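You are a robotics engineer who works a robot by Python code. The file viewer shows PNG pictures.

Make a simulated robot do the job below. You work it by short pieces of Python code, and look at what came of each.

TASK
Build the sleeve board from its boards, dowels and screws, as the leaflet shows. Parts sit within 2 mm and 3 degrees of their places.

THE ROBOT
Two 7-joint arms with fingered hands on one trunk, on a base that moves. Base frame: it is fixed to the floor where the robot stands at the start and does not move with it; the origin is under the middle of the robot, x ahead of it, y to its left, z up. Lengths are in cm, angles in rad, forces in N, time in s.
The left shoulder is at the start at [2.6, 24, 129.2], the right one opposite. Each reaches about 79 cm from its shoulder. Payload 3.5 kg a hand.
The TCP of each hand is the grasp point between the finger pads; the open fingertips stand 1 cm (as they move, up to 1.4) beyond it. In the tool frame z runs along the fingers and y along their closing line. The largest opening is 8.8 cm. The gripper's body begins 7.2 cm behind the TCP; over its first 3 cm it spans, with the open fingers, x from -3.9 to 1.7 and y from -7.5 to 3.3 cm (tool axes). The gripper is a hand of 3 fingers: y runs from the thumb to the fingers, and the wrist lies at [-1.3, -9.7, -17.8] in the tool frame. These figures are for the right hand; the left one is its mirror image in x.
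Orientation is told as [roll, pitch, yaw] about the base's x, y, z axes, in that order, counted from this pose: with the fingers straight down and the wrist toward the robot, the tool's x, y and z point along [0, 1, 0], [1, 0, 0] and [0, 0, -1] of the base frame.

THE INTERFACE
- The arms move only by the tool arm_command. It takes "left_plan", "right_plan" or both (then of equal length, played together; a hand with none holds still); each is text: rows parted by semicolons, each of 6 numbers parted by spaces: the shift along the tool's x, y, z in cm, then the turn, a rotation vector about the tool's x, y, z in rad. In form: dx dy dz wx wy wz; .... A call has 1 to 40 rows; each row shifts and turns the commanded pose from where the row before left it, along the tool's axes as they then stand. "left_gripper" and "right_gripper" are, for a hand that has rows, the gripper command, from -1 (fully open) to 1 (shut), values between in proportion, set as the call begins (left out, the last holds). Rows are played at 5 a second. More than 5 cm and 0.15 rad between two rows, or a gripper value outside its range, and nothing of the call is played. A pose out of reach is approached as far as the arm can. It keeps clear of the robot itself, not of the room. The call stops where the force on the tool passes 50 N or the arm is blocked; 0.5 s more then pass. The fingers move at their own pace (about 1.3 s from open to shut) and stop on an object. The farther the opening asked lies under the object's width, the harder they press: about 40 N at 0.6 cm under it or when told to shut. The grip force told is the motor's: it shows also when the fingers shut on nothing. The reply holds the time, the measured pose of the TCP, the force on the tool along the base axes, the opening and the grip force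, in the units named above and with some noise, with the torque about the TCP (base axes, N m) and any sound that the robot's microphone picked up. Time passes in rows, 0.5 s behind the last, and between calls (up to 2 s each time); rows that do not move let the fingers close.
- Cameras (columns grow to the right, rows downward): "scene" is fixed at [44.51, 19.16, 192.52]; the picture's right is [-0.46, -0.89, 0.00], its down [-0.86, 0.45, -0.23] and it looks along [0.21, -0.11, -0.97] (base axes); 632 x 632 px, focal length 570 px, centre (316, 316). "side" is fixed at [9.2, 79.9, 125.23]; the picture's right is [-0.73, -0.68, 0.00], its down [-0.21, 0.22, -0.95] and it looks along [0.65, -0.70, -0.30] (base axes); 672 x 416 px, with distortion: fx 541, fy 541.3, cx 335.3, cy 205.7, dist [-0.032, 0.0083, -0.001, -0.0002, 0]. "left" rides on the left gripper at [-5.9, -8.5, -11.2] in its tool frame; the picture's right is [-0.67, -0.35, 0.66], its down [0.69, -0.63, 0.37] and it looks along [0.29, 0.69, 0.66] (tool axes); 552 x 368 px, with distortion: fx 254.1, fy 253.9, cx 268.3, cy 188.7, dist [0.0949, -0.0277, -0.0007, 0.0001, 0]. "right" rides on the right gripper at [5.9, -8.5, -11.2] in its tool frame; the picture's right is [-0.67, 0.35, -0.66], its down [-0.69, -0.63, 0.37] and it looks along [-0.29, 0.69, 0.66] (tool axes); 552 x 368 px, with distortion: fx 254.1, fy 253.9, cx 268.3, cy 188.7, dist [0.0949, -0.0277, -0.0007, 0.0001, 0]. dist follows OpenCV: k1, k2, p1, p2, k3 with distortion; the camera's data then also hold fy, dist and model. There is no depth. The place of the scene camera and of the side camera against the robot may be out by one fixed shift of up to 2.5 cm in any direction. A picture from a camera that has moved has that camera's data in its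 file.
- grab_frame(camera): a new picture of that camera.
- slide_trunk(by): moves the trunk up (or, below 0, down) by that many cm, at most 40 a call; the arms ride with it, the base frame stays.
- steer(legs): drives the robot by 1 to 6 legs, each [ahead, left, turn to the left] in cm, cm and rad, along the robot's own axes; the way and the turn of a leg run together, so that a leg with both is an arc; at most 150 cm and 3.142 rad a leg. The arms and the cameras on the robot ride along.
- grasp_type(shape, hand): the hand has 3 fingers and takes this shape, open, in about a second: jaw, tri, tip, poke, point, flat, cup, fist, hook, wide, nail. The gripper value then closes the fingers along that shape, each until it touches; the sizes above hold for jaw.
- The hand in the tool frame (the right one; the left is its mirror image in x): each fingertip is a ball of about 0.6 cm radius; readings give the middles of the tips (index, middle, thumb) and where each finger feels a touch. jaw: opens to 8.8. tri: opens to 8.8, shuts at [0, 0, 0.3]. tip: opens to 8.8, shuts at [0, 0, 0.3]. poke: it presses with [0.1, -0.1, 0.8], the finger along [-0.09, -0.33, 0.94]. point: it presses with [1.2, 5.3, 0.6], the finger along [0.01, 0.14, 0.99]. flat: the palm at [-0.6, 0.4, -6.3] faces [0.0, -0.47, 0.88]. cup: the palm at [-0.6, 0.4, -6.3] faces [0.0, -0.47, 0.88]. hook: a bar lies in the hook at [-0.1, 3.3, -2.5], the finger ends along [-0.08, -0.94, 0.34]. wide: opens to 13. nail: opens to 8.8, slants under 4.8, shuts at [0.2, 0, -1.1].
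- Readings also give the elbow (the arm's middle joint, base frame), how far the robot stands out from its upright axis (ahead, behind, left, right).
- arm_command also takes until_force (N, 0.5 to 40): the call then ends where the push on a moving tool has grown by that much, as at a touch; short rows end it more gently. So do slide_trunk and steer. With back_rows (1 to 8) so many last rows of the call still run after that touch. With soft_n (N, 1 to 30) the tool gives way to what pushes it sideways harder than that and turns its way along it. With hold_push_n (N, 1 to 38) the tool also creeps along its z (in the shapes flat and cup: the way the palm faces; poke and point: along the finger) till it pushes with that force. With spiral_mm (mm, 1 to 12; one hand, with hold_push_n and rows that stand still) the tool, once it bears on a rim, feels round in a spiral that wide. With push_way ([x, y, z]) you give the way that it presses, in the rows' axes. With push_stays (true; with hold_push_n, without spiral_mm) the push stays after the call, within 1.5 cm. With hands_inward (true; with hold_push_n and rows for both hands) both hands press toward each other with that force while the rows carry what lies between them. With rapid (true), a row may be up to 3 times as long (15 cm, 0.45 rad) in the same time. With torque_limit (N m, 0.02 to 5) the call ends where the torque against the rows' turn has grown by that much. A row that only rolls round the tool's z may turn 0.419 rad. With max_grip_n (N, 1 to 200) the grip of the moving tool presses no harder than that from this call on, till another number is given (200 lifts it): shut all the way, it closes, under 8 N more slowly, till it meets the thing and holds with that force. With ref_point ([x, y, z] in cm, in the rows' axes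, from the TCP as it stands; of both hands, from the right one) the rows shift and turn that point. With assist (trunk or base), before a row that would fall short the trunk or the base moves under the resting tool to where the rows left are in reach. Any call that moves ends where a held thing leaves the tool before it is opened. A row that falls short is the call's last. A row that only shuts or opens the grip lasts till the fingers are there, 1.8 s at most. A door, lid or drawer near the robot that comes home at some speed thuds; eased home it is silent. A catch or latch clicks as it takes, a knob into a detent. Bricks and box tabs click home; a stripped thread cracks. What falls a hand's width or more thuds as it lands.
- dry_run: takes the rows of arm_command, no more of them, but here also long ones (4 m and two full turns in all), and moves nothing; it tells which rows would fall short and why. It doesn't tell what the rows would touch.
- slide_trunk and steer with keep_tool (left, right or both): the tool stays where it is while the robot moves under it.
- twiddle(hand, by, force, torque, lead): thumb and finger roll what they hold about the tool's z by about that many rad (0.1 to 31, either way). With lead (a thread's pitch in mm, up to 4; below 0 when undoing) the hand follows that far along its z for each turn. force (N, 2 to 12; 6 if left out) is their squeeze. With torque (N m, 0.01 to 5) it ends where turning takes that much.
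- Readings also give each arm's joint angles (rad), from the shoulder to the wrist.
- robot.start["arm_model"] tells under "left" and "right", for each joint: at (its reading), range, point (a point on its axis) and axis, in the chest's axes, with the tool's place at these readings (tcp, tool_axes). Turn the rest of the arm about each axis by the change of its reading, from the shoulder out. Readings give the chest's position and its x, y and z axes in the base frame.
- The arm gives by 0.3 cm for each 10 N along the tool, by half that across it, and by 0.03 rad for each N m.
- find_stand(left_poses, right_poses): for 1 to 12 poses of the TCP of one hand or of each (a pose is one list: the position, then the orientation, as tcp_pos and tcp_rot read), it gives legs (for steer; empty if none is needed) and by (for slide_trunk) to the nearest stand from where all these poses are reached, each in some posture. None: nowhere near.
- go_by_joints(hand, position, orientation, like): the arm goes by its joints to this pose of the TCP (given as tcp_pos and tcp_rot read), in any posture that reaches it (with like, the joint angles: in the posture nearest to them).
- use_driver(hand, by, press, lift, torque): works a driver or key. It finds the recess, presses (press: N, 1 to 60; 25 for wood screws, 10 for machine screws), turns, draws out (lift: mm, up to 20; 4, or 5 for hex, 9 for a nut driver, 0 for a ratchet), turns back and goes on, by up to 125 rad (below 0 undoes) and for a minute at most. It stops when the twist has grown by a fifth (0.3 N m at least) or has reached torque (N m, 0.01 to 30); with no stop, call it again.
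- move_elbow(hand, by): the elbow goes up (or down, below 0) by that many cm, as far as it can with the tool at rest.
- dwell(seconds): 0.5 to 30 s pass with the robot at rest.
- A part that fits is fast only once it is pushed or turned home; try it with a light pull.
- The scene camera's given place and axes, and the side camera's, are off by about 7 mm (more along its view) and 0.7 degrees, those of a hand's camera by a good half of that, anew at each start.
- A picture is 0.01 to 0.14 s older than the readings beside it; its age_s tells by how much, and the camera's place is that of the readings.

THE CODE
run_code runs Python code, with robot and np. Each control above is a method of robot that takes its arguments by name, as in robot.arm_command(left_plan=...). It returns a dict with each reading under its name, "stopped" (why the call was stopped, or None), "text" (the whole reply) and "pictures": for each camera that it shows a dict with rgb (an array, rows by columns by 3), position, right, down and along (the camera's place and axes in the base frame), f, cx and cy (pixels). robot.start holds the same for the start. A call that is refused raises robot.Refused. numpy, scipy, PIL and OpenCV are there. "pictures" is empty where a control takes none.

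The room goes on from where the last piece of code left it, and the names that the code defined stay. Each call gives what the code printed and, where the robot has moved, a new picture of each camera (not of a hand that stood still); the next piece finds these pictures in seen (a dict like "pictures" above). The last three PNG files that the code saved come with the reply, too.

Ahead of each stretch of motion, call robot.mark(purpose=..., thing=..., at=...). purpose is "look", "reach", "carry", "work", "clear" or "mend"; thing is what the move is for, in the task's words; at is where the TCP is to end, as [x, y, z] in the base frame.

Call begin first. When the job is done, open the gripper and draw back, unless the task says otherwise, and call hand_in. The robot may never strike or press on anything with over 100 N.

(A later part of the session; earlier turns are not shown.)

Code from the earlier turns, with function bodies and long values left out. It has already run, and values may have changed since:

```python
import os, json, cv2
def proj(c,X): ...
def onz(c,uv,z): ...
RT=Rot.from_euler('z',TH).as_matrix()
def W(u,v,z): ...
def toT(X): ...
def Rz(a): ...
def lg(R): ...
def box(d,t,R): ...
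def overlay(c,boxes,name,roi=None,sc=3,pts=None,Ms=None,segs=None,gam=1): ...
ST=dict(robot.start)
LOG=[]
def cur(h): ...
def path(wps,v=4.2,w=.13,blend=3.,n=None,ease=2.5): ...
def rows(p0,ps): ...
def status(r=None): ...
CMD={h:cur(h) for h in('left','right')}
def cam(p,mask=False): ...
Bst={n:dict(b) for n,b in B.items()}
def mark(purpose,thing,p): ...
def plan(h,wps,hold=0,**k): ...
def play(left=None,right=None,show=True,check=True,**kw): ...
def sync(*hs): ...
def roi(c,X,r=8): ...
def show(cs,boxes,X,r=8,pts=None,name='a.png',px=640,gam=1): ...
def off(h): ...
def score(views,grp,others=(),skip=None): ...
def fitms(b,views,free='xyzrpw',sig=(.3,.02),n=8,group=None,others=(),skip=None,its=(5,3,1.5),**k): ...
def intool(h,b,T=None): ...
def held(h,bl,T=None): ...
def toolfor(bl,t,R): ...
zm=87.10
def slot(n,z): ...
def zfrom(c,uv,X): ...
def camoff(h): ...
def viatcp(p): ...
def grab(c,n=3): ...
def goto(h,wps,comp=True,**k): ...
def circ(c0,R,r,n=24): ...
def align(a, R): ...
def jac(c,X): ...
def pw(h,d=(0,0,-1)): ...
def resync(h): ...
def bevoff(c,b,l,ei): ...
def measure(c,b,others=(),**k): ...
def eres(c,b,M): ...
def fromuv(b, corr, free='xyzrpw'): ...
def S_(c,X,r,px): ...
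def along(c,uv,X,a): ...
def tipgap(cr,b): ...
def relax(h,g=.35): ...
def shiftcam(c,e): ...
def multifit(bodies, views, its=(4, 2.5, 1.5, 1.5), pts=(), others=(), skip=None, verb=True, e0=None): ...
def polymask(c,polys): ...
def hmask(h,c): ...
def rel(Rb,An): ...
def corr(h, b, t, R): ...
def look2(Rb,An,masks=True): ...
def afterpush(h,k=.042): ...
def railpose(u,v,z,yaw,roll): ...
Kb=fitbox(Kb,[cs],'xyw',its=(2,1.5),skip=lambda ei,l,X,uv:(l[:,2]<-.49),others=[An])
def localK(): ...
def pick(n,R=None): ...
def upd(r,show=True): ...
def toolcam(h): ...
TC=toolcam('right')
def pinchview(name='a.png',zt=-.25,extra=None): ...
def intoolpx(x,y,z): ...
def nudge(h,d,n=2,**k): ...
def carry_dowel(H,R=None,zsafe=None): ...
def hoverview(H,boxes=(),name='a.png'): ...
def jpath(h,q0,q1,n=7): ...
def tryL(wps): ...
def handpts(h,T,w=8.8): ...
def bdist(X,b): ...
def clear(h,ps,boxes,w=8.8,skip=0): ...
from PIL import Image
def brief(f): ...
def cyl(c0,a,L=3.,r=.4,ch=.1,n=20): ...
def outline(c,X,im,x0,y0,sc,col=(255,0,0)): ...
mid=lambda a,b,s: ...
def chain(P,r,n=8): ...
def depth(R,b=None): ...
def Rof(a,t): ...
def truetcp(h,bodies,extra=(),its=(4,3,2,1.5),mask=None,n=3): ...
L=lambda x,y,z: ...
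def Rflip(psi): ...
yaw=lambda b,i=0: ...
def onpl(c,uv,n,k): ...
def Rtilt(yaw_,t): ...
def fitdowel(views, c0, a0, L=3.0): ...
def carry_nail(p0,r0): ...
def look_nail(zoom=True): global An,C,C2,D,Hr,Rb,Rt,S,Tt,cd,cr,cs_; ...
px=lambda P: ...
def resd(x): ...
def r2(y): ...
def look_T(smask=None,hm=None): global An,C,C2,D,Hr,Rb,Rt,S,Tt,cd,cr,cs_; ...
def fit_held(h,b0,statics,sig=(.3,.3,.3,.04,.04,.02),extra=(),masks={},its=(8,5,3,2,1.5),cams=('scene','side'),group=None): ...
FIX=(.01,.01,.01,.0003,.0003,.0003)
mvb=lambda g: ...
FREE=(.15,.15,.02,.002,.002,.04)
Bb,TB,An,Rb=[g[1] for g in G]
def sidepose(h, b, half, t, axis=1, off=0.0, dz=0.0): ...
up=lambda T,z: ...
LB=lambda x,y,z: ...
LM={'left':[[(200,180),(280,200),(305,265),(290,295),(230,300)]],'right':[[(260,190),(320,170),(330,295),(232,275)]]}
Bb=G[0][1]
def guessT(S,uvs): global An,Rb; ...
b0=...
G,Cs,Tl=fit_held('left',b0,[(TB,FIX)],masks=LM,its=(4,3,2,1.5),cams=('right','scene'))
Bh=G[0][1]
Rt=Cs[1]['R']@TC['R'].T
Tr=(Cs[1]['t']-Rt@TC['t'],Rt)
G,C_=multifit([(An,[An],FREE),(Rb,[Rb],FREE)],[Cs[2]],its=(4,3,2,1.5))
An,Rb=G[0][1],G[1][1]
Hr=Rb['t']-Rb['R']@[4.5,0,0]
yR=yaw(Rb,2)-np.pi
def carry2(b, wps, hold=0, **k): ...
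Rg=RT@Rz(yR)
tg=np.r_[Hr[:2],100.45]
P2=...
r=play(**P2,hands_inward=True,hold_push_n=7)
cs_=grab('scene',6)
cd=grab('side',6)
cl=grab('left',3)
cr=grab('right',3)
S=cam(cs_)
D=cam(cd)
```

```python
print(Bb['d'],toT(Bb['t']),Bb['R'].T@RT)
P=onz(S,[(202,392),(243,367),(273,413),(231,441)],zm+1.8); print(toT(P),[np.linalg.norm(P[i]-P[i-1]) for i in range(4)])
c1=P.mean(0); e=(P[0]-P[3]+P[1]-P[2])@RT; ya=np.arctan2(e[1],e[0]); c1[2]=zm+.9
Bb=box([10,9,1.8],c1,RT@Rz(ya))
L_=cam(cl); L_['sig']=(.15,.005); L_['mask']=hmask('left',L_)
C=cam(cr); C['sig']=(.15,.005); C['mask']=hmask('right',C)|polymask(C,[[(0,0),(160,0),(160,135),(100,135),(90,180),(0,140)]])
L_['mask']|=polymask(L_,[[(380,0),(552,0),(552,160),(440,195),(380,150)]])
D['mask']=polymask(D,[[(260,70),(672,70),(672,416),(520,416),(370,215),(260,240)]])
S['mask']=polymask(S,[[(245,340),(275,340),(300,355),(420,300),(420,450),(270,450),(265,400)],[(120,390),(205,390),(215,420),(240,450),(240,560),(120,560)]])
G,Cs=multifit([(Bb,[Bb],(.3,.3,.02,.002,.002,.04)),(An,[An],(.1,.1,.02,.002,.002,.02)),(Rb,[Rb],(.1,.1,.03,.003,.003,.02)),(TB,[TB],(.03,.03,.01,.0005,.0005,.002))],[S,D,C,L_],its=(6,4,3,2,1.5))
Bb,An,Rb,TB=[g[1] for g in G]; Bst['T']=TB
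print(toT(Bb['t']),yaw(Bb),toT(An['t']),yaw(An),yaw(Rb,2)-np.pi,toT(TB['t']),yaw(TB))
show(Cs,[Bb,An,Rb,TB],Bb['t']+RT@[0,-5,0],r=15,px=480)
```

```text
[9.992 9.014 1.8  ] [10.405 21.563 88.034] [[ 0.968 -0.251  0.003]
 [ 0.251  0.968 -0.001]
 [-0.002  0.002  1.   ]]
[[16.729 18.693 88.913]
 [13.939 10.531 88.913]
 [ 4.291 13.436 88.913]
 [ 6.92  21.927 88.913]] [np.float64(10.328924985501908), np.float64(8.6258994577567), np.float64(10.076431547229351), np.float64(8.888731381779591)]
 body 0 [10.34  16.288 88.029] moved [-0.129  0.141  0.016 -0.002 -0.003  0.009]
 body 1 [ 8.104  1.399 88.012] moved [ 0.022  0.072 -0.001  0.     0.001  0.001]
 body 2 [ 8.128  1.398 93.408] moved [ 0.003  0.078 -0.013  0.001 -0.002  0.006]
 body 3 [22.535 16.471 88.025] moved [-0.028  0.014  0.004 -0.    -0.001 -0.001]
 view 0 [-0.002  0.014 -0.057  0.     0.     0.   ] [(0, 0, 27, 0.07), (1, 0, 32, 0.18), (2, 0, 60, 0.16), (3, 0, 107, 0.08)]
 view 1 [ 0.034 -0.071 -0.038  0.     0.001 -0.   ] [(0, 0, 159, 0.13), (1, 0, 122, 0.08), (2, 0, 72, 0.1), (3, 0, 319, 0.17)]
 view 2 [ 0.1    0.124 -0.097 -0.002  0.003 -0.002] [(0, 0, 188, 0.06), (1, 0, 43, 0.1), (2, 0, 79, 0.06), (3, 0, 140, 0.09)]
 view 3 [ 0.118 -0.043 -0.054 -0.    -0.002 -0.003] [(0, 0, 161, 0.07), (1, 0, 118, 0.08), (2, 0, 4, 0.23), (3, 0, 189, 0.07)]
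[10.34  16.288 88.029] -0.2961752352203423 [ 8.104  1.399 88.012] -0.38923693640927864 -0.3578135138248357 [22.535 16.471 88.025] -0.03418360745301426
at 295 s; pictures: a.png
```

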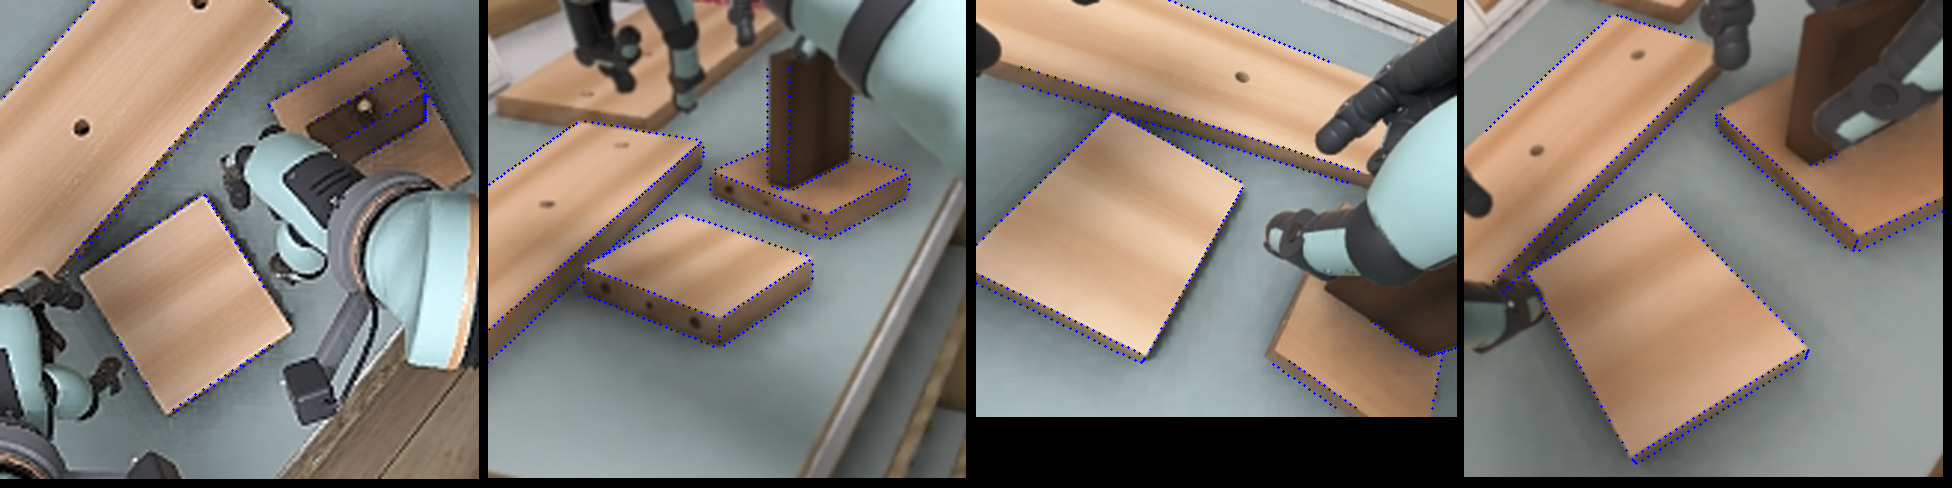

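```python
print(type(LOG),len(LOG))
for r in LOG[-5:]:
    t=r['text'] if isinstance(r,dict) else r
    print(t); print('-----')
a=overlay(C,[],None,roi=(0,20,160,180),sc=5,gam=.6); b=overlay(C,[],None,roi=(210,150,370,310),sc=5,gam=.6)
Image.fromarray(np.concatenate([a,b],1)).save('a.png')
a=overlay(L_,[],None,roi=(370,50,530,210),sc=5,gam=.6); b=overlay(L_,[],None,roi=(180,150,340,310),sc=5,gam=.6)
Image.fromarray(np.concatenate([a,b],1)).save('b.png')
print(robot.start['arm_model']['right'])
```

```text
<class 'list'> 137
clock: 285.7
left_tcp_pos: [55.81, 44.48, 89.94]
left_tcp_rot: [-0.364, -0.002, 0.127]
left_contact_force: [-0.1, -0.8, -0.4]
left_ft_torque: [0.01, -0.03, -0.01]
left_grip_width: 2.66
left_gripper_force: 0.1
left_shape: tip
left_fingertips: [[0.02, 2.02, 0.44], [0.74, -0.22, -3.99], [0.02, -2.1, 0.29]]
left_joint angles: [0.291, 0.529, 0.101, 1.382, 1.452, -1.44, 0.093]
left_elbow: [20.62, 35.09, 104.7]
right_tcp_pos: [58.07, 27.13, 89.53]
right_tcp_rot: [0.359, -0.004, 0.132]
right_contact_force: [-0.7, -0.7, 0.4]
right_ft_torque: [0.0, 0.01, 0.0]
right_grip_width: 3.01
right_gripper_force: 0.2
right_shape: tip
right_fingertips: [[-0.01, 2.1, 0.27], [-0.8, -0.25, -3.97], [-0.02, -2.13, 0.25]]
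right_joint angles: [1.03, -0.04, -1.389, 1.21, 0.667, -1.51, 2.485]
right_elbow: [55.23, -9.01, 112.52]
left joints allow a turn about the tool's z of: [1.047, -2.618]
right joints allow a turn about the tool's z of: [0.524, -2.443]
trunk travel left (down, up): [-36.3, 9.2]
robot x, y, heading: [24.46, -5.98, 0.414]
stands out: [53.3, 25.3, 48.3, 30.9]
chest position: [22.62, -6.15, 129.01]
chest axes: [[0.9154, 0.4016, -0.0257], [-0.4018, 0.9157, -0.0016], [0.0229, 0.0117, 0.9997]]
-----
clock: 289.4
left_tcp_pos: [56.5, 37.54, 88.65]
left_tcp_rot: [-0.364, -0.002, 0.127]
left_contact_force: [-0.1, 0.5, 0.3]
left_ft_torque: [0.04, -0.04, 0.02]
left_grip_width: 3.04
left_gripper_force: 0.0
left_shape: tip
left_fingertips: [[0.06, 2.07, 0.3], [0.74, -0.22, -3.99], [0.02, -2.1, 0.29]]
left_touch: [[-0.49, 2.13, 0.52], -, -]
left_joint angles: [0.211, 0.44, 0.01, 1.562, 1.306, -1.391, 0.225]
left_elbow: [19.61, 32.04, 102.82]
right_tcp_pos: [57.93, 27.31, 88.48]
right_tcp_rot: [0.358, -0.004, 0.133]
right_contact_force: [0.2, 0.5, 0.5]
right_ft_torque: [-0.02, 0.01, 0.01]
right_grip_width: 3.01
right_gripper_force: 0.1
right_shape: tip
right_fingertips: [[-0.01, 2.1, 0.27], [-0.8, -0.25, -3.97], [-0.02, -2.13, 0.25]]
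right_joint angles: [1.08, -0.049, -1.477, 1.168, 0.702, -1.45, 2.538]
right_elbow: [55.53, -8.34, 113.13]
left joints allow a turn about the tool's z of: [1.571, -1.396]
right joints allow a turn about the tool's z of: [0.524, -2.443]
trunk travel left (down, up): [-36.3, 9.2]
robot x, y, heading: [24.46, -5.98, 0.414]
stands out: [51.2, 25.3, 42.9, 30.9]
chest position: [22.61, -6.15, 128.97]
chest axes: [[0.9154, 0.4016, -0.0258], [-0.4018, 0.9157, -0.0016], [0.023, 0.0118, 0.9997]]
-----
clock: 290.9
left_tcp_pos: [56.53, 37.41, 88.67]
left_tcp_rot: [-0.356, -0.005, 0.134]
left_contact_force: [0.1, 7.3, 0.9]
left_mean force: [-0.43, 4.25, 0.5]
left_ft_torque: [0.06, -0.05, 0.1]
left_grip_width: 2.85
left_gripper_force: 0.1
left_shape: tip
left_fingertips: [[0.13, 2.09, 0.42], [0.74, -0.22, -3.99], [0.08, -2.12, 0.18]]
left_touch: [[-0.17, 2.25, 0.85], -, [-0.39, -2.16, 0.42]]
left_joint angles: [0.206, 0.436, 0.007, 1.573, 1.292, -1.388, 0.236]
left_elbow: [19.58, 31.73, 102.56]
right_tcp_pos: [57.98, 27.37, 88.57]
right_tcp_rot: [0.355, -0.008, 0.133]
right_contact_force: [0.7, -8.2, 1.6]
right_mean force: [0.48, -4.11, 0.25]
right_ft_torque: [-0.06, -0.03, 0.01]
right_grip_width: 2.7
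right_gripper_force: 0.0
right_shape: tip
right_fingertips: [[-0.02, 1.92, 0.43], [-0.8, -0.25, -3.97], [-0.09, -2.22, 0.23]]
right_touch: [[0.33, 2.24, 0.88], -, [0.3, -2.3, 0.56]]
right_joint angles: [1.082, -0.058, -1.473, 1.154, 0.705, -1.449, 2.531]
right_elbow: [55.56, -7.86, 113.73]
left joints allow a turn about the tool's z of: [1.571, -1.222]
right joints allow a turn about the tool's z of: [0.524, -2.269]
trunk travel left (down, up): [-36.3, 9.2]
robot x, y, heading: [24.46, -5.98, 0.414]
stands out: [51.1, 25.3, 42.7, 31.0]
chest position: [22.61, -6.19, 128.98]
chest axes: [[0.9155, 0.4016, -0.0256], [-0.4018, 0.9157, -0.0014], [0.0229, 0.0115, 0.9997]]
-----
clock: 292.5
left_tcp_pos: [56.69, 37.49, 90.67]
left_tcp_rot: [-0.36, -0.004, 0.134]
left_contact_force: [-0.5, 6.3, -0.1]
left_ft_torque: [0.08, 0.03, 0.04]
left_grip_width: 2.01
left_gripper_force: 4.4
left_shape: tip
left_fingertips: [[-0.1, 0.78, 0.09], [0.79, -0.34, -4.46], [-0.09, -0.66, -0.14]]
left_touch: [[-0.41, 0.79, 0.71], -, [-0.55, -0.67, 0.11]]
left_joint angles: [0.216, 0.464, 0.005, 1.623, 1.316, -1.433, 0.305]
left_elbow: [19.23, 33.02, 102.86]
right_tcp_pos: [57.96, 27.36, 90.38]
right_tcp_rot: [0.354, -0.005, 0.136]
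right_contact_force: [-0.7, -5.9, -1.0]
right_ft_torque: [-0.02, -0.01, 0.03]
right_grip_width: 3.03
right_gripper_force: 0.1
right_shape: tip
right_fingertips: [[0.07, 2.1, 0.36], [-0.8, -0.25, -3.97], [-0.02, -2.26, 0.3]]
right_touch: [[0.37, 2.13, 0.59], -, [0.26, -2.53, 0.62]]
right_joint angles: [1.094, -0.031, -1.436, 1.223, 0.738, -1.517, 2.529]
right_elbow: [56.37, -8.88, 113.6]
left joints allow a turn about the tool's z of: [1.92, -1.222]
right joints allow a turn about the tool's z of: [0.524, -2.443]
trunk travel left (down, up): [-36.3, 9.2]
robot x, y, heading: [24.46, -5.98, 0.414]
stands out: [51.2, 25.3, 43.5, 30.9]
chest position: [22.63, -6.16, 128.97]
chest axes: [[0.9154, 0.4016, -0.0259], [-0.4018, 0.9157, -0.0015], [0.0231, 0.0118, 0.9997]]
-----
clock: 294.7
left_tcp_pos: [58.55, 31.88, 101.11]
left_tcp_rot: [-0.381, -0.002, 0.068]
left_contact_force: [0.1, 0.7, 0.9]
left_ft_torque: [-0.06, -0.02, 0.01]
left_grip_width: 2.82
left_gripper_force: 0.0
left_shape: tip
left_fingertips: [[-0.05, 2.15, 0.4], [0.67, -0.28, -4.09], [-0.01, -2.16, 0.22]]
left_joint angles: [0.351, 0.572, -0.105, 1.874, 1.456, -1.649, 0.716]
left_elbow: [22.23, 36.27, 105.94]
right_tcp_pos: [59.2, 21.18, 101.26]
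right_tcp_rot: [0.344, -0.001, 0.068]
right_contact_force: [0.2, -0.3, -0.3]
right_ft_torque: [-0.02, 0.02, 0.0]
right_grip_width: 2.96
right_gripper_force: 0.0
right_shape: tip
right_fingertips: [[0.07, 2.1, 0.36], [-0.7, -0.4, -4.0], [0.02, -2.06, 0.15]]
right_joint angles: [1.054, 0.178, -1.182, 1.721, 1.002, -2.061, 2.66]
right_elbow: [60.35, -13.34, 114.5]
left joints allow a turn about the tool's z of: [1.92, -1.396]
right joints allow a turn about the tool's z of: [0.524, -4.189]
trunk travel left (down, up): [-36.3, 9.1]
robot x, y, heading: [24.46, -5.98, 0.414]
stands out: [51.0, 25.3, 46.7, 30.3]
chest position: [22.5, -6.02, 128.81]
chest axes: [[0.9155, 0.4015, -0.0258], [-0.4017, 0.9158, -0.0025], [0.0227, 0.0127, 0.9997]]
stopped in row 9 (left hand): the held thing left the tool; the commanded pose is now the measured one
-----
{'at': [0.56601, -0.17436, 0.28501, 2.25409, 1.05872, -2.8407, 1.01631], 'range': [[-1.15192, 2.96706], [-0.40143, 2.56563], [-2.56563, 2.56563], [0.03491, 2.51327], [-2.86234, 2.86234], [-2.86234, 2.86234], [-3.00197, 3.00197]], 'point': [[3.76, -17.3, 0.12], [4.83, -23.95, 0.41], [9.15, -22.01, -7.28], [21.78, -17.83, -23.88], [27.91, -19.65, -16.74], [35.28, -24.08, 0.7], [38.7, -24.08, -3.6]], 'axis': [[-0.0005, -0.9553, 0.2955], [-0.8431, -0.1585, -0.5139], [0.4787, 0.2146, -0.8514], [-0.0017, -0.9695, -0.2453], [0.3787, -0.2276, 0.8971], [0.8873, -0.4562, 0.0672], [0.6228, -0.0004, -0.7824]], 'slides': [False, False, False, False, False, False, False], 'tcp': [45.43, -22.82, -16.82], 'tool_axes': [[0.0004, 1.0, -0.0002], [0.9997, -0.0004, 0.0265], [0.0265, -0.0002, -0.9996]]}
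at 295 s; pictures: a.png, b.png
```

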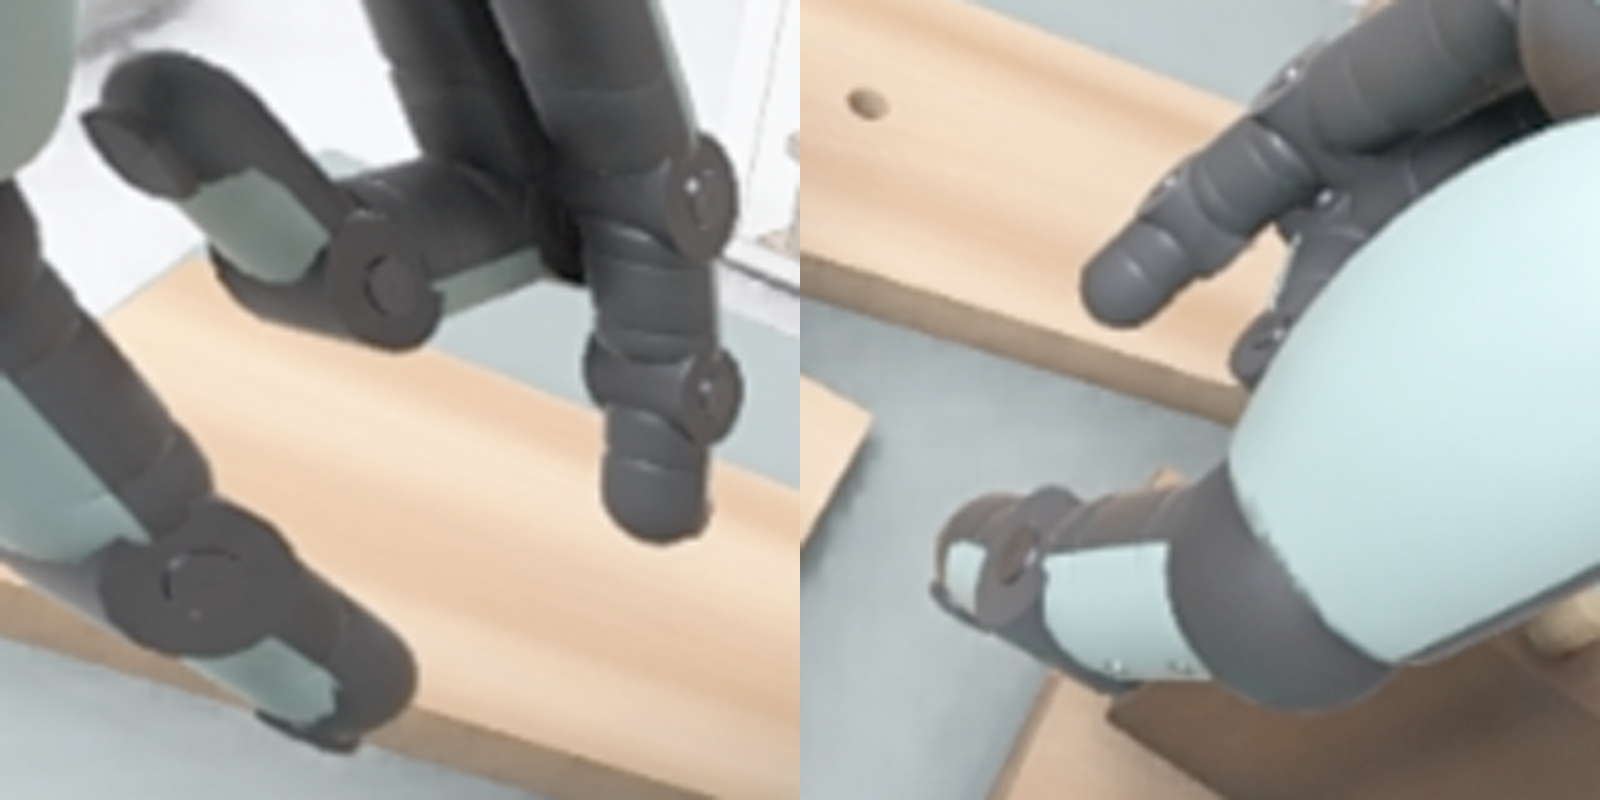

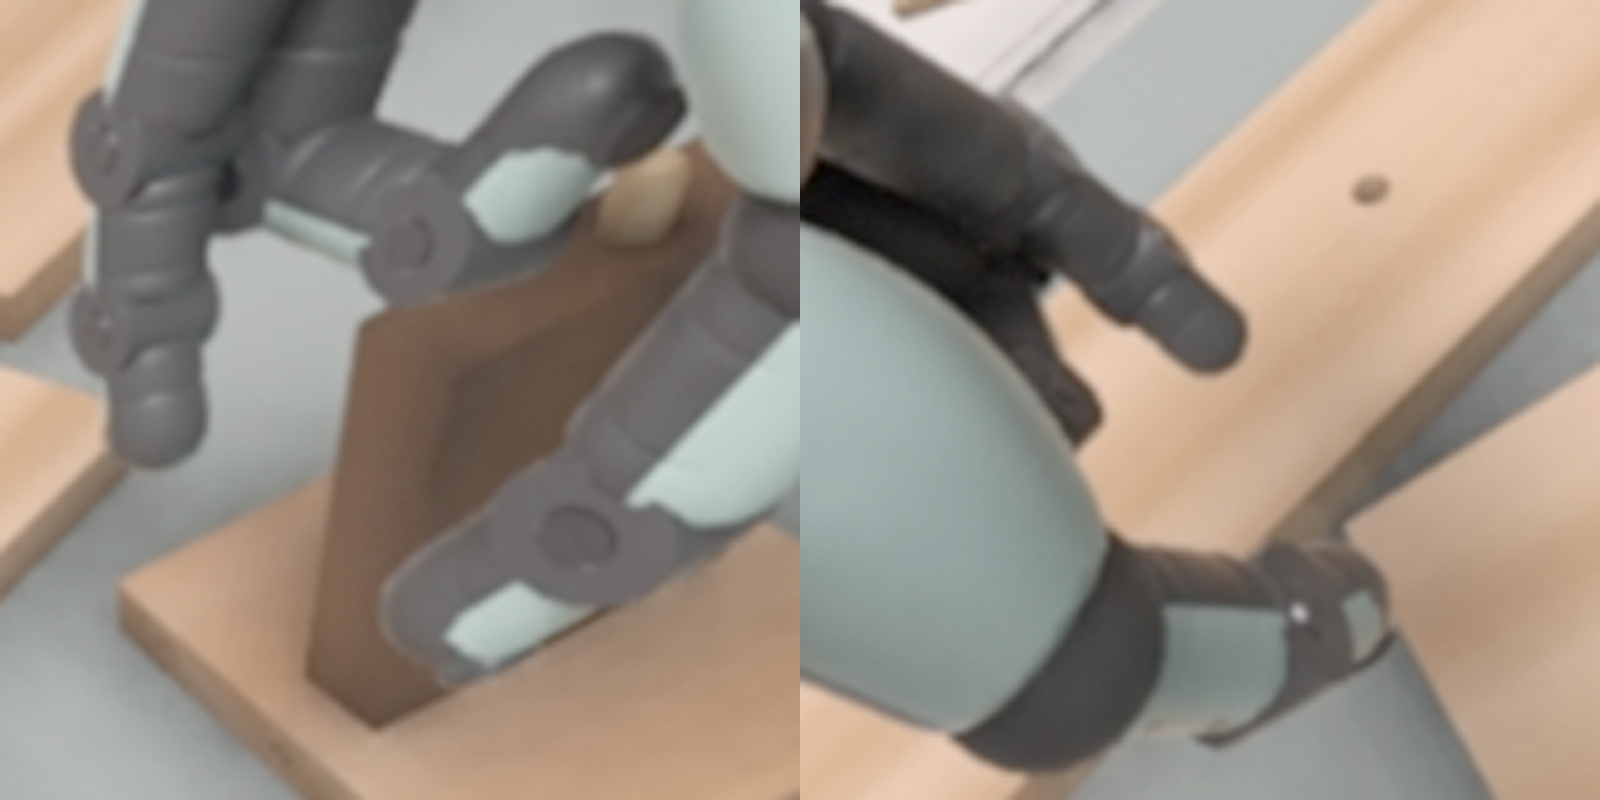

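```python
for h,c0,c2 in(('right',C,Cs[2]),('left',L_,Cs[3])):
    M=c2['R']@c0['R'].T; T=cur(h); Tt=(c2['t']+M@(T[0]-c0['t']),M@T[1]); print(h,toT(Tt[0]),toT(T[0]),lg(M)@RT)
    CMD[h]=((Tt[0]*2+T[0])/3,T[1])
Hr=Rb['t']-Rb['R']@[4.5,0,0]; Hr[2]=97.94; print(toT(Hr))
for tr,tl in((.36,.36),(.28,.40),(.2,.45)):
    PL=sidepose('left',Bb,4.5+.5,tl,dz=.08); PR=sidepose('right',Bb,4.5+.5,tr,dz=.08)
    pl=plan('left',[up(PL,4),PL],v=3); pr=plan('right',[up(PR,4),PR],v=3)
    print(tr,tl,len(pl),len(pr))
    clear('right',pr,dict(rail=Rb,A=An,B=Bb),w=0); clear('left',pl,dict(top=TB,B=Bb),w=0)
    n=max(len(pl),len(pr)); pl+= [pl[-1]]*(n-len(pl)); pr+=[pr[-1]]*(n-len(pr))
    print(robot.dry_run(left_plan=rows(CMD['left'],pl),right_plan=rows(CMD['right'],pr))['text'])
```

```text
right [  7.704  10.396 101.153] [  7.644  10.311 101.26 ] [-0.002  0.003 -0.002]
left [ 11.368  20.345 101.071] [ 11.232  20.413 101.11 ] [-0.    -0.002 -0.003]
[ 8.138  1.408 97.94 ]
0.36 0.36 7 7
right {'rail': (0.6, 'row', 5, 'pt', 11), 'A': (2.4, 'row', 6, 'pt', 4), 'B': (-0.0, 'row', 6, 'pt', 0)}
left {'top': (2.3, 'row', 6, 'pt', 4), 'B': (-0.0, 'row', 6, 'pt', 0)}
every row is in reach
left fingertips at the last pose, as now bent (base frame): [[60.9, 33.4, 88.0], [58.3, 35.3, 91.9], [56.7, 33.0, 88.2]]
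right fingertips at the last pose, as now bent (base frame): [[62.2, 22.3, 88.2], [60.0, 19.9, 91.9], [58.0, 21.8, 88.3]]
0.28 0.4 7 7
right {'rail': (1.2, 'row', 6, 'pt', 11), 'A': (2.6, 'row', 6, 'pt', 4), 'B': (-0.0, 'row', 6, 'pt', 0)}
left {'top': (2.2, 'row', 6, 'pt', 4), 'B': (-0.0, 'row', 6, 'pt', 0)}
every row is in reach
left fingertips at the last pose, as now bent (base frame): [[60.9, 33.4, 88.0], [58.2, 35.4, 91.8], [56.7, 33.0, 88.2]]
right fingertips at the last pose, as now bent (base frame): [[62.2, 22.3, 88.2], [59.9, 20.2, 92.1], [58.0, 21.8, 88.3]]
0.2 0.45 7 7
right {'rail': (1.8, 'row', 6, 'pt', 11), 'A': (2.8, 'row', 6, 'pt', 4), 'B': (-0.1, 'row', 5, 'pt', 0)}
left {'top': (2.2, 'row', 6, 'pt', 4), 'B': (-0.0, 'row', 6, 'pt', 0)}
every row is in reach
left fingertips at the last pose, as now bent (base frame): [[60.9, 33.4, 88.1], [58.2, 35.6, 91.7], [56.7, 33.0, 88.2]]
right fingertips at the last pose, as now bent (base frame): [[62.2, 22.3, 88.2], [59.9, 20.5, 92.2], [58.0, 21.8, 88.3]]
at 295 s; pictures: scene, side
```

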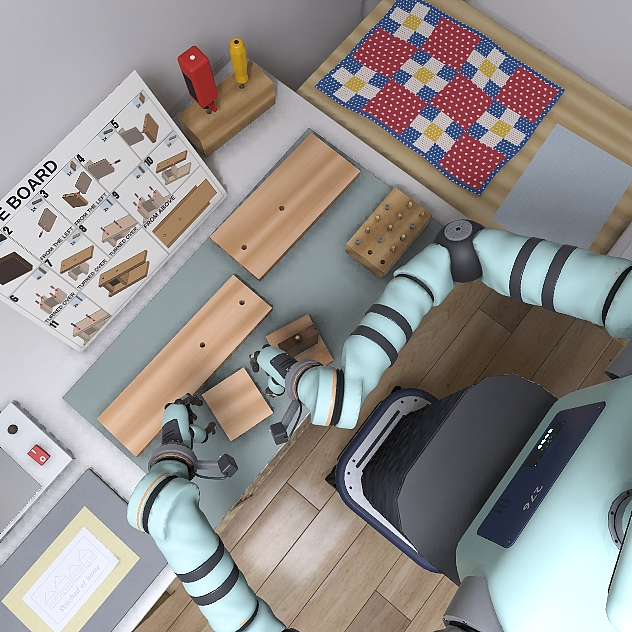

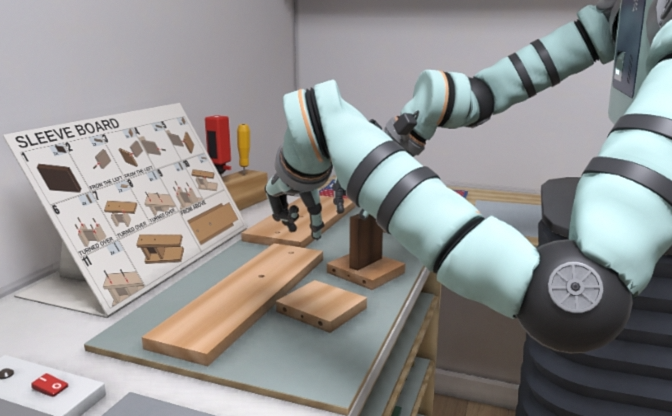

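```python
PL=sidepose('left',Bb,4.5+.45,.42,dz=.08); PR=sidepose('right',Bb,4.5+.45,.24,dz=.08)
pl=plan('left',[up(PL,4),PL],v=2.4); pr=plan('right',[up(PR,4),PR],v=2.4)
mark('mend','second post',PR[0])
r=play(left=pl,right=pr,left_gripper=1,right_gripper=1,max_grip_n=10)
print(ST['left_fingertips'],ST['right_fingertips'])
def two_views(bodies,extra=()):
    out={}
    for h in('left','right'):
        o='left' if h=='right' else 'right'
        c=cam(grab(h,3)); c['sig']=(.15,.004)
        X,rr=handpts(o,cur(o),ST[o+'_grip_width']); X=np.r_[X,(X[:3]+X[[3,4,7]])/2,(X[[3,4,7]]+X[[5,6,8]])/2]; rr=np.r_[rr,[.9]*6]
        c['mask']=hmask(h,c)|ballmask(c,X,rr+.35); out[h]=c
    return out
def ballmask(c,X,rr):
    m=np.zeros(c['rgb'].shape[:2],np.uint8); z=((X-c['t'])@c['R'])[:,2]; uv=proj(c,X)
    for p,zz,r_,x in zip(uv,z,rr,X):
        if zz>2 and zz>.45*np.linalg.norm(x-c['t']): cv2.circle(m,(int(p[0]),int(p[1])),int(r_*c['fx']/zz*1.1+1),1,-1)
    return m>0
V=two_views([Bb])
Image.fromarray(np.concatenate([overlay(V[h],[Bb,An,Rb,TB],None,sc=1.7) for h in V],1)).save('a.png')
```

```text
L [12.074 21.652 88.42 ] dcmd [ 0.038 -0.02   0.063] [0.003 0.004 0.005] F [-0.2  0.7 -0.8] M [0.01 0.01 0.02] w 0.0 10.1
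R [ 8.864 10.727 88.46 ] dcmd [ 0.109 -0.194  0.071] [ 0.002  0.    -0.004] F [-0.1  0.5 -0.7] M [-0.01 -0.03  0.  ] w 0.01 10.1
  > left joints allow a turn about the tool's z of: [1.571, -1.396]
  > right joints allow a turn about the tool's z of: [0.698, -2.618]
[[-0.23, 0.08, 0.31], [0.75, -0.22, -4.26], [0.16, -0.63, 0.32]] [[0.11, 0.22, 0.29], [-0.74, -0.29, -4.17], [-0.01, -0.51, 0.23]]
at 297 s; pictures: scene, right, left, side, a.png
```

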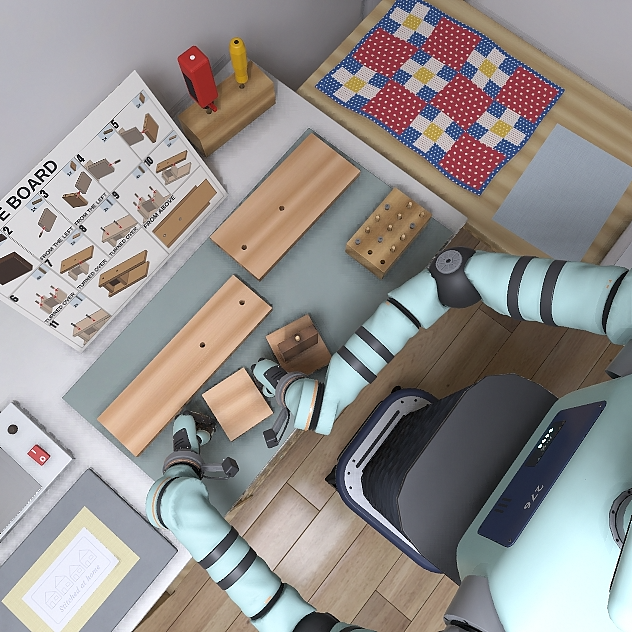

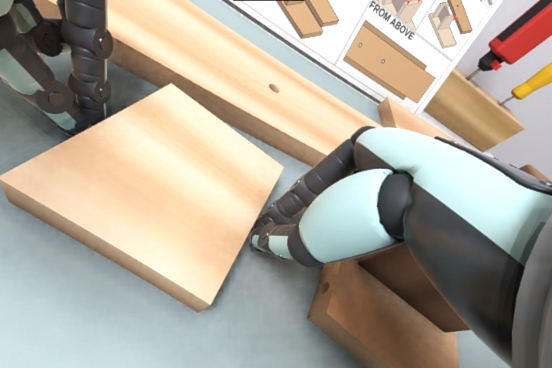

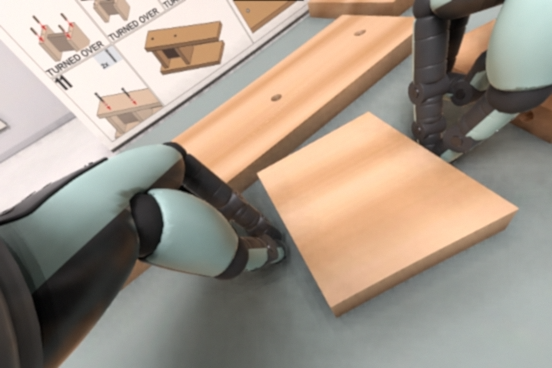

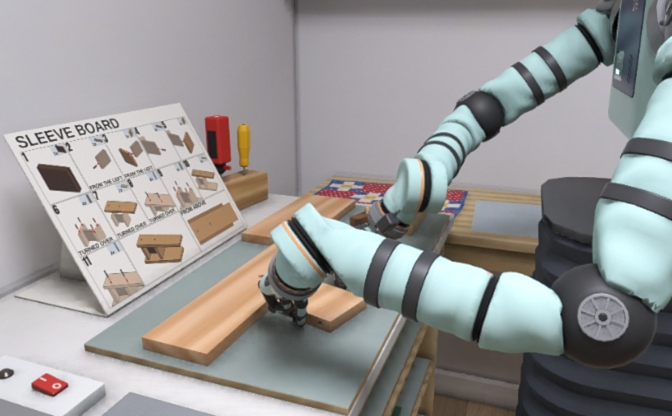

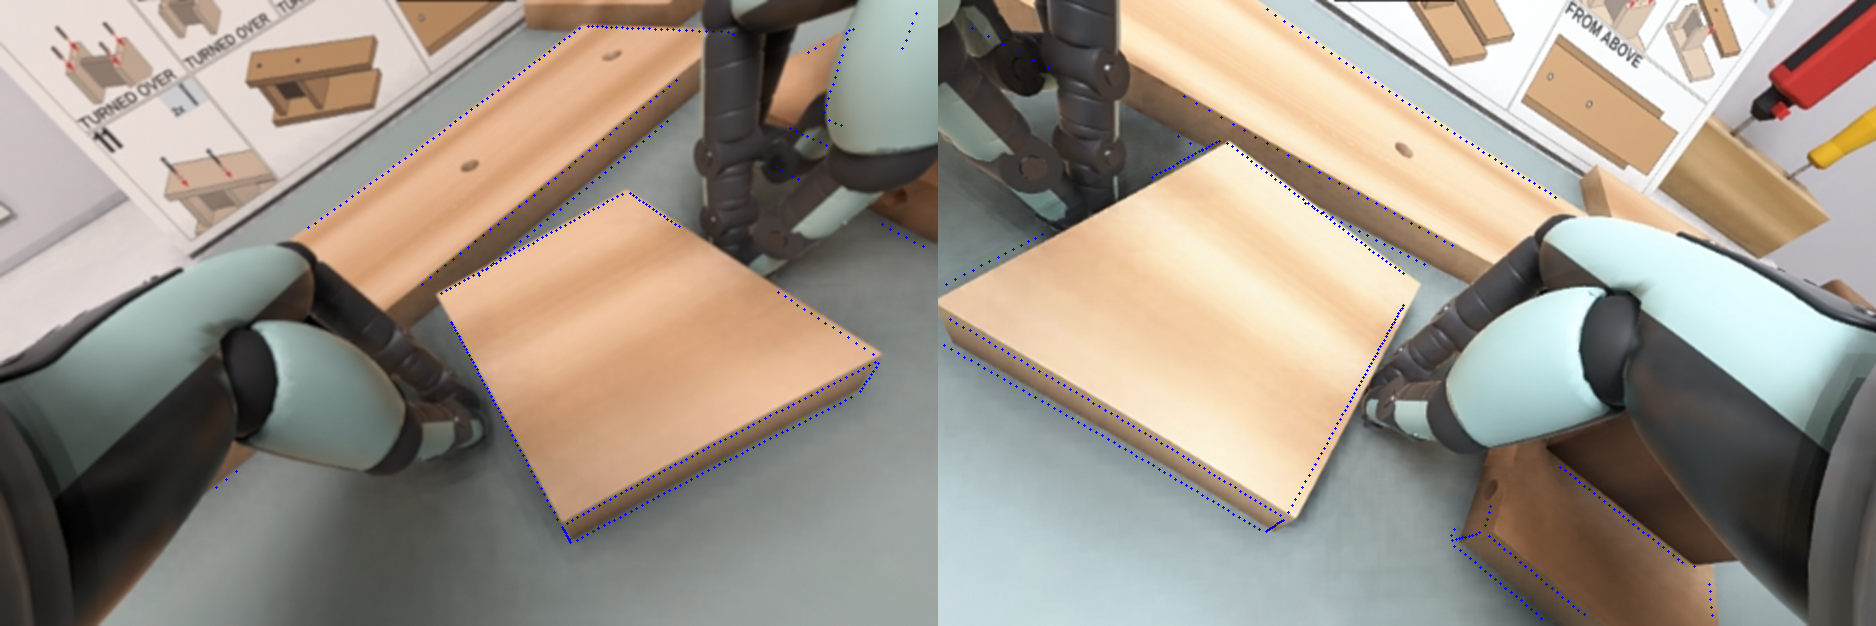

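```python
def true2(V,bodies,its=(12,8,5,3,2,1.5),extra=()):
    G,Cs=multifit(bodies,[V[h] for h in V],its=its,others=extra); out={}
    for h,c2 in zip(V,Cs):
        if h in('left','right'):
            M=c2['R']@V[h]['R'].T; T=cur(h); out[h]=(c2['t']+M@(T[0]-V[h]['t']),M@T[1])
    return G,Cs,out
G,Cs,TT=true2(V,[(b,[b],FIX) for b in(Bb,TB,An)],extra=[Rb])
for h in TT:
    p,R=TT[h]; tips=p+np.array(ST[h+'_fingertips'])[[0,2]]@R.T; print(h,toT(p),(p-CMD[h][0])@RT,'tips in B',(tips-Bb['t'])@Bb['R'])
Image.fromarray(np.concatenate([overlay(c,[Bb,An,Rb,TB],None,sc=1.7) for c in Cs],1)).save('a.png')
```

```text
body 0 [10.344 16.29  88.026] moved [ 0.004  0.002 -0.003  0.     0.     0.   ]
 body 1 [22.529 16.47  88.026] moved [-0.006 -0.001  0.001  0.    -0.    -0.   ]
 body 2 [ 8.106  1.397 88.015] moved [ 0.002 -0.002  0.003  0.    -0.    -0.   ]
 view 0 [-0.012  0.057 -0.195 -0.    -0.003 -0.004] [(0, 0, 288, 0.06), (1, 0, 148, 0.06), (2, 0, 13, 0.09)]
 view 1 [ 0.025  0.264 -0.098 -0.001  0.002 -0.002] [(0, 0, 303, 0.09), (1, 0, 92, 0.06), (2, 0, 56, 0.08)]
left [12.098 21.675 88.252] [ 0.062  0.004 -0.105] tips in B [[ 0.188  5.33   0.039]
 [-0.523  5.681 -0.124]]
right [ 8.85  10.963 88.351] [ 0.095  0.043 -0.038] tips in B [[ 0.349 -5.354  0.057]
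 [-0.382 -5.48   0.091]]
at 297 s; pictures: a.png
```

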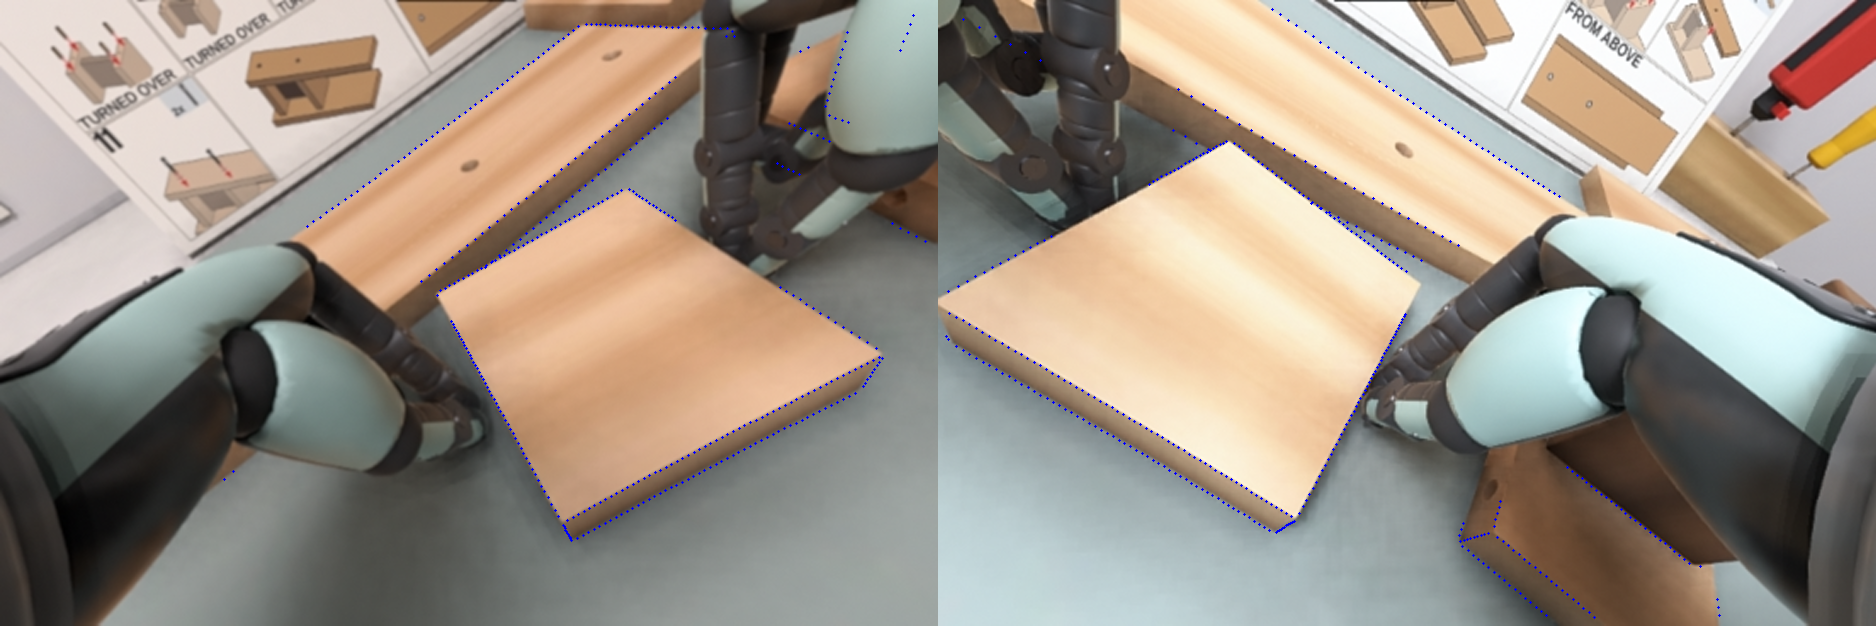

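```python
for h in TT: CMD[h]=(CMD[h][0]+.8*(TT[h][0]-CMD[h][0]),CMD[h][1])
ny=Bb['R'][:,1]
pl=[(CMD['left'][0]-ny*.25+[0,0,.22],CMD['left'][1])]*6; pr=[(CMD['right'][0]+ny*.2+[0,0,.1],CMD['right'][1])]*6
for z in(.2,.6,1.3,2.2,3.,3.5):
    pl.append(up(pl[5],z)); pr.append(up(pr[5],z))
mark('carry','second post',pr[-1][0])
r=play(left=pl,right=pr,hands_inward=True,hold_push_n=14); print(r['text'])
V=two_views([Bb])
Bh=box(Bb['d'],Bb['t']+[0,0,3.5],Bb['R'])
Image.fromarray(np.concatenate([overlay(V[h],[Bh,An,Rb,TB],None,sc=1.7) for h in V],1)).save('a.png')
```

```text
L [11.826 21.171 92.12 ] dcmd [-0.186 -0.265  0.127] [0.013 0.    0.006] F [ 3.1 13.1 -0.6] M [ 0.08  0.   -0.02] w 0.0 10.3
R [ 9.17  11.346 92.   ] dcmd [0.282 0.2   0.042] [-0.002  0.003 -0.007] F [ -3.3 -12.6  -0.4] M [-0.03  0.02 -0.04] w 0.01 9.9
  > left_touch: [[-0.16, -0.05, 0.69], -, -]
  > left joints allow a turn about the tool's z of: [1.92, -1.222]
  > right joints allow a turn about the tool's z of: [0.698, -2.793]
clock: 300.0
left_tcp_pos: [58.8, 32.81, 92.12]
left_tcp_rot: [-0.408, 0.004, 0.112]
left_contact_force: [-2.3, 13.3, -0.6]
left_ft_torque: [0.07, 0.03, -0.02]
left_grip_width: 0.0
left_gripper_force: 10.3
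left_shape: tip
left_fingertips: [[-0.2, -0.11, 0.25], [0.75, -0.22, -4.26], [0.61, -0.25, 0.2]]
left_touch: [[-0.16, -0.05, 0.69], -, -]
left_joint angles: [0.258, 0.452, -0.093, 1.669, 1.304, -1.433, 0.435]
left_elbow: [20.9, 32.68, 103.18]
right_tcp_pos: [60.2, 22.73, 92.0]
right_tcp_rot: [0.237, 0.002, 0.099]
right_contact_force: [1.9, -12.9, -0.4]
right_ft_torque: [-0.04, 0.01, -0.04]
right_grip_width: 0.01
right_gripper_force: 9.9
right_shape: tip
right_fingertips: [[0.05, 0.31, 0.29], [-0.71, -0.18, -5.04], [-0.15, -0.43, 0.18]]
right_joint angles: [1.033, 0.073, -1.326, 1.388, 0.836, -1.761, 2.485]
right_elbow: [57.81, -11.45, 112.9]
left joints allow a turn about the tool's z of: [1.92, -1.222]
right joints allow a turn about the tool's z of: [0.698, -2.793]
trunk travel left (down, up): [-36.3, 9.1]
robot x, y, heading: [24.46, -5.98, 0.414]
stands out: [51.7, 25.3, 43.2, 30.4]
chest position: [22.66, -6.22, 128.85]
chest axes: [[0.9154, 0.4016, -0.0258], [-0.4018, 0.9157, -0.0013], [0.0232, 0.0116, 0.9997]]
at 300 s; pictures: scene, right, left, side, a.png
```

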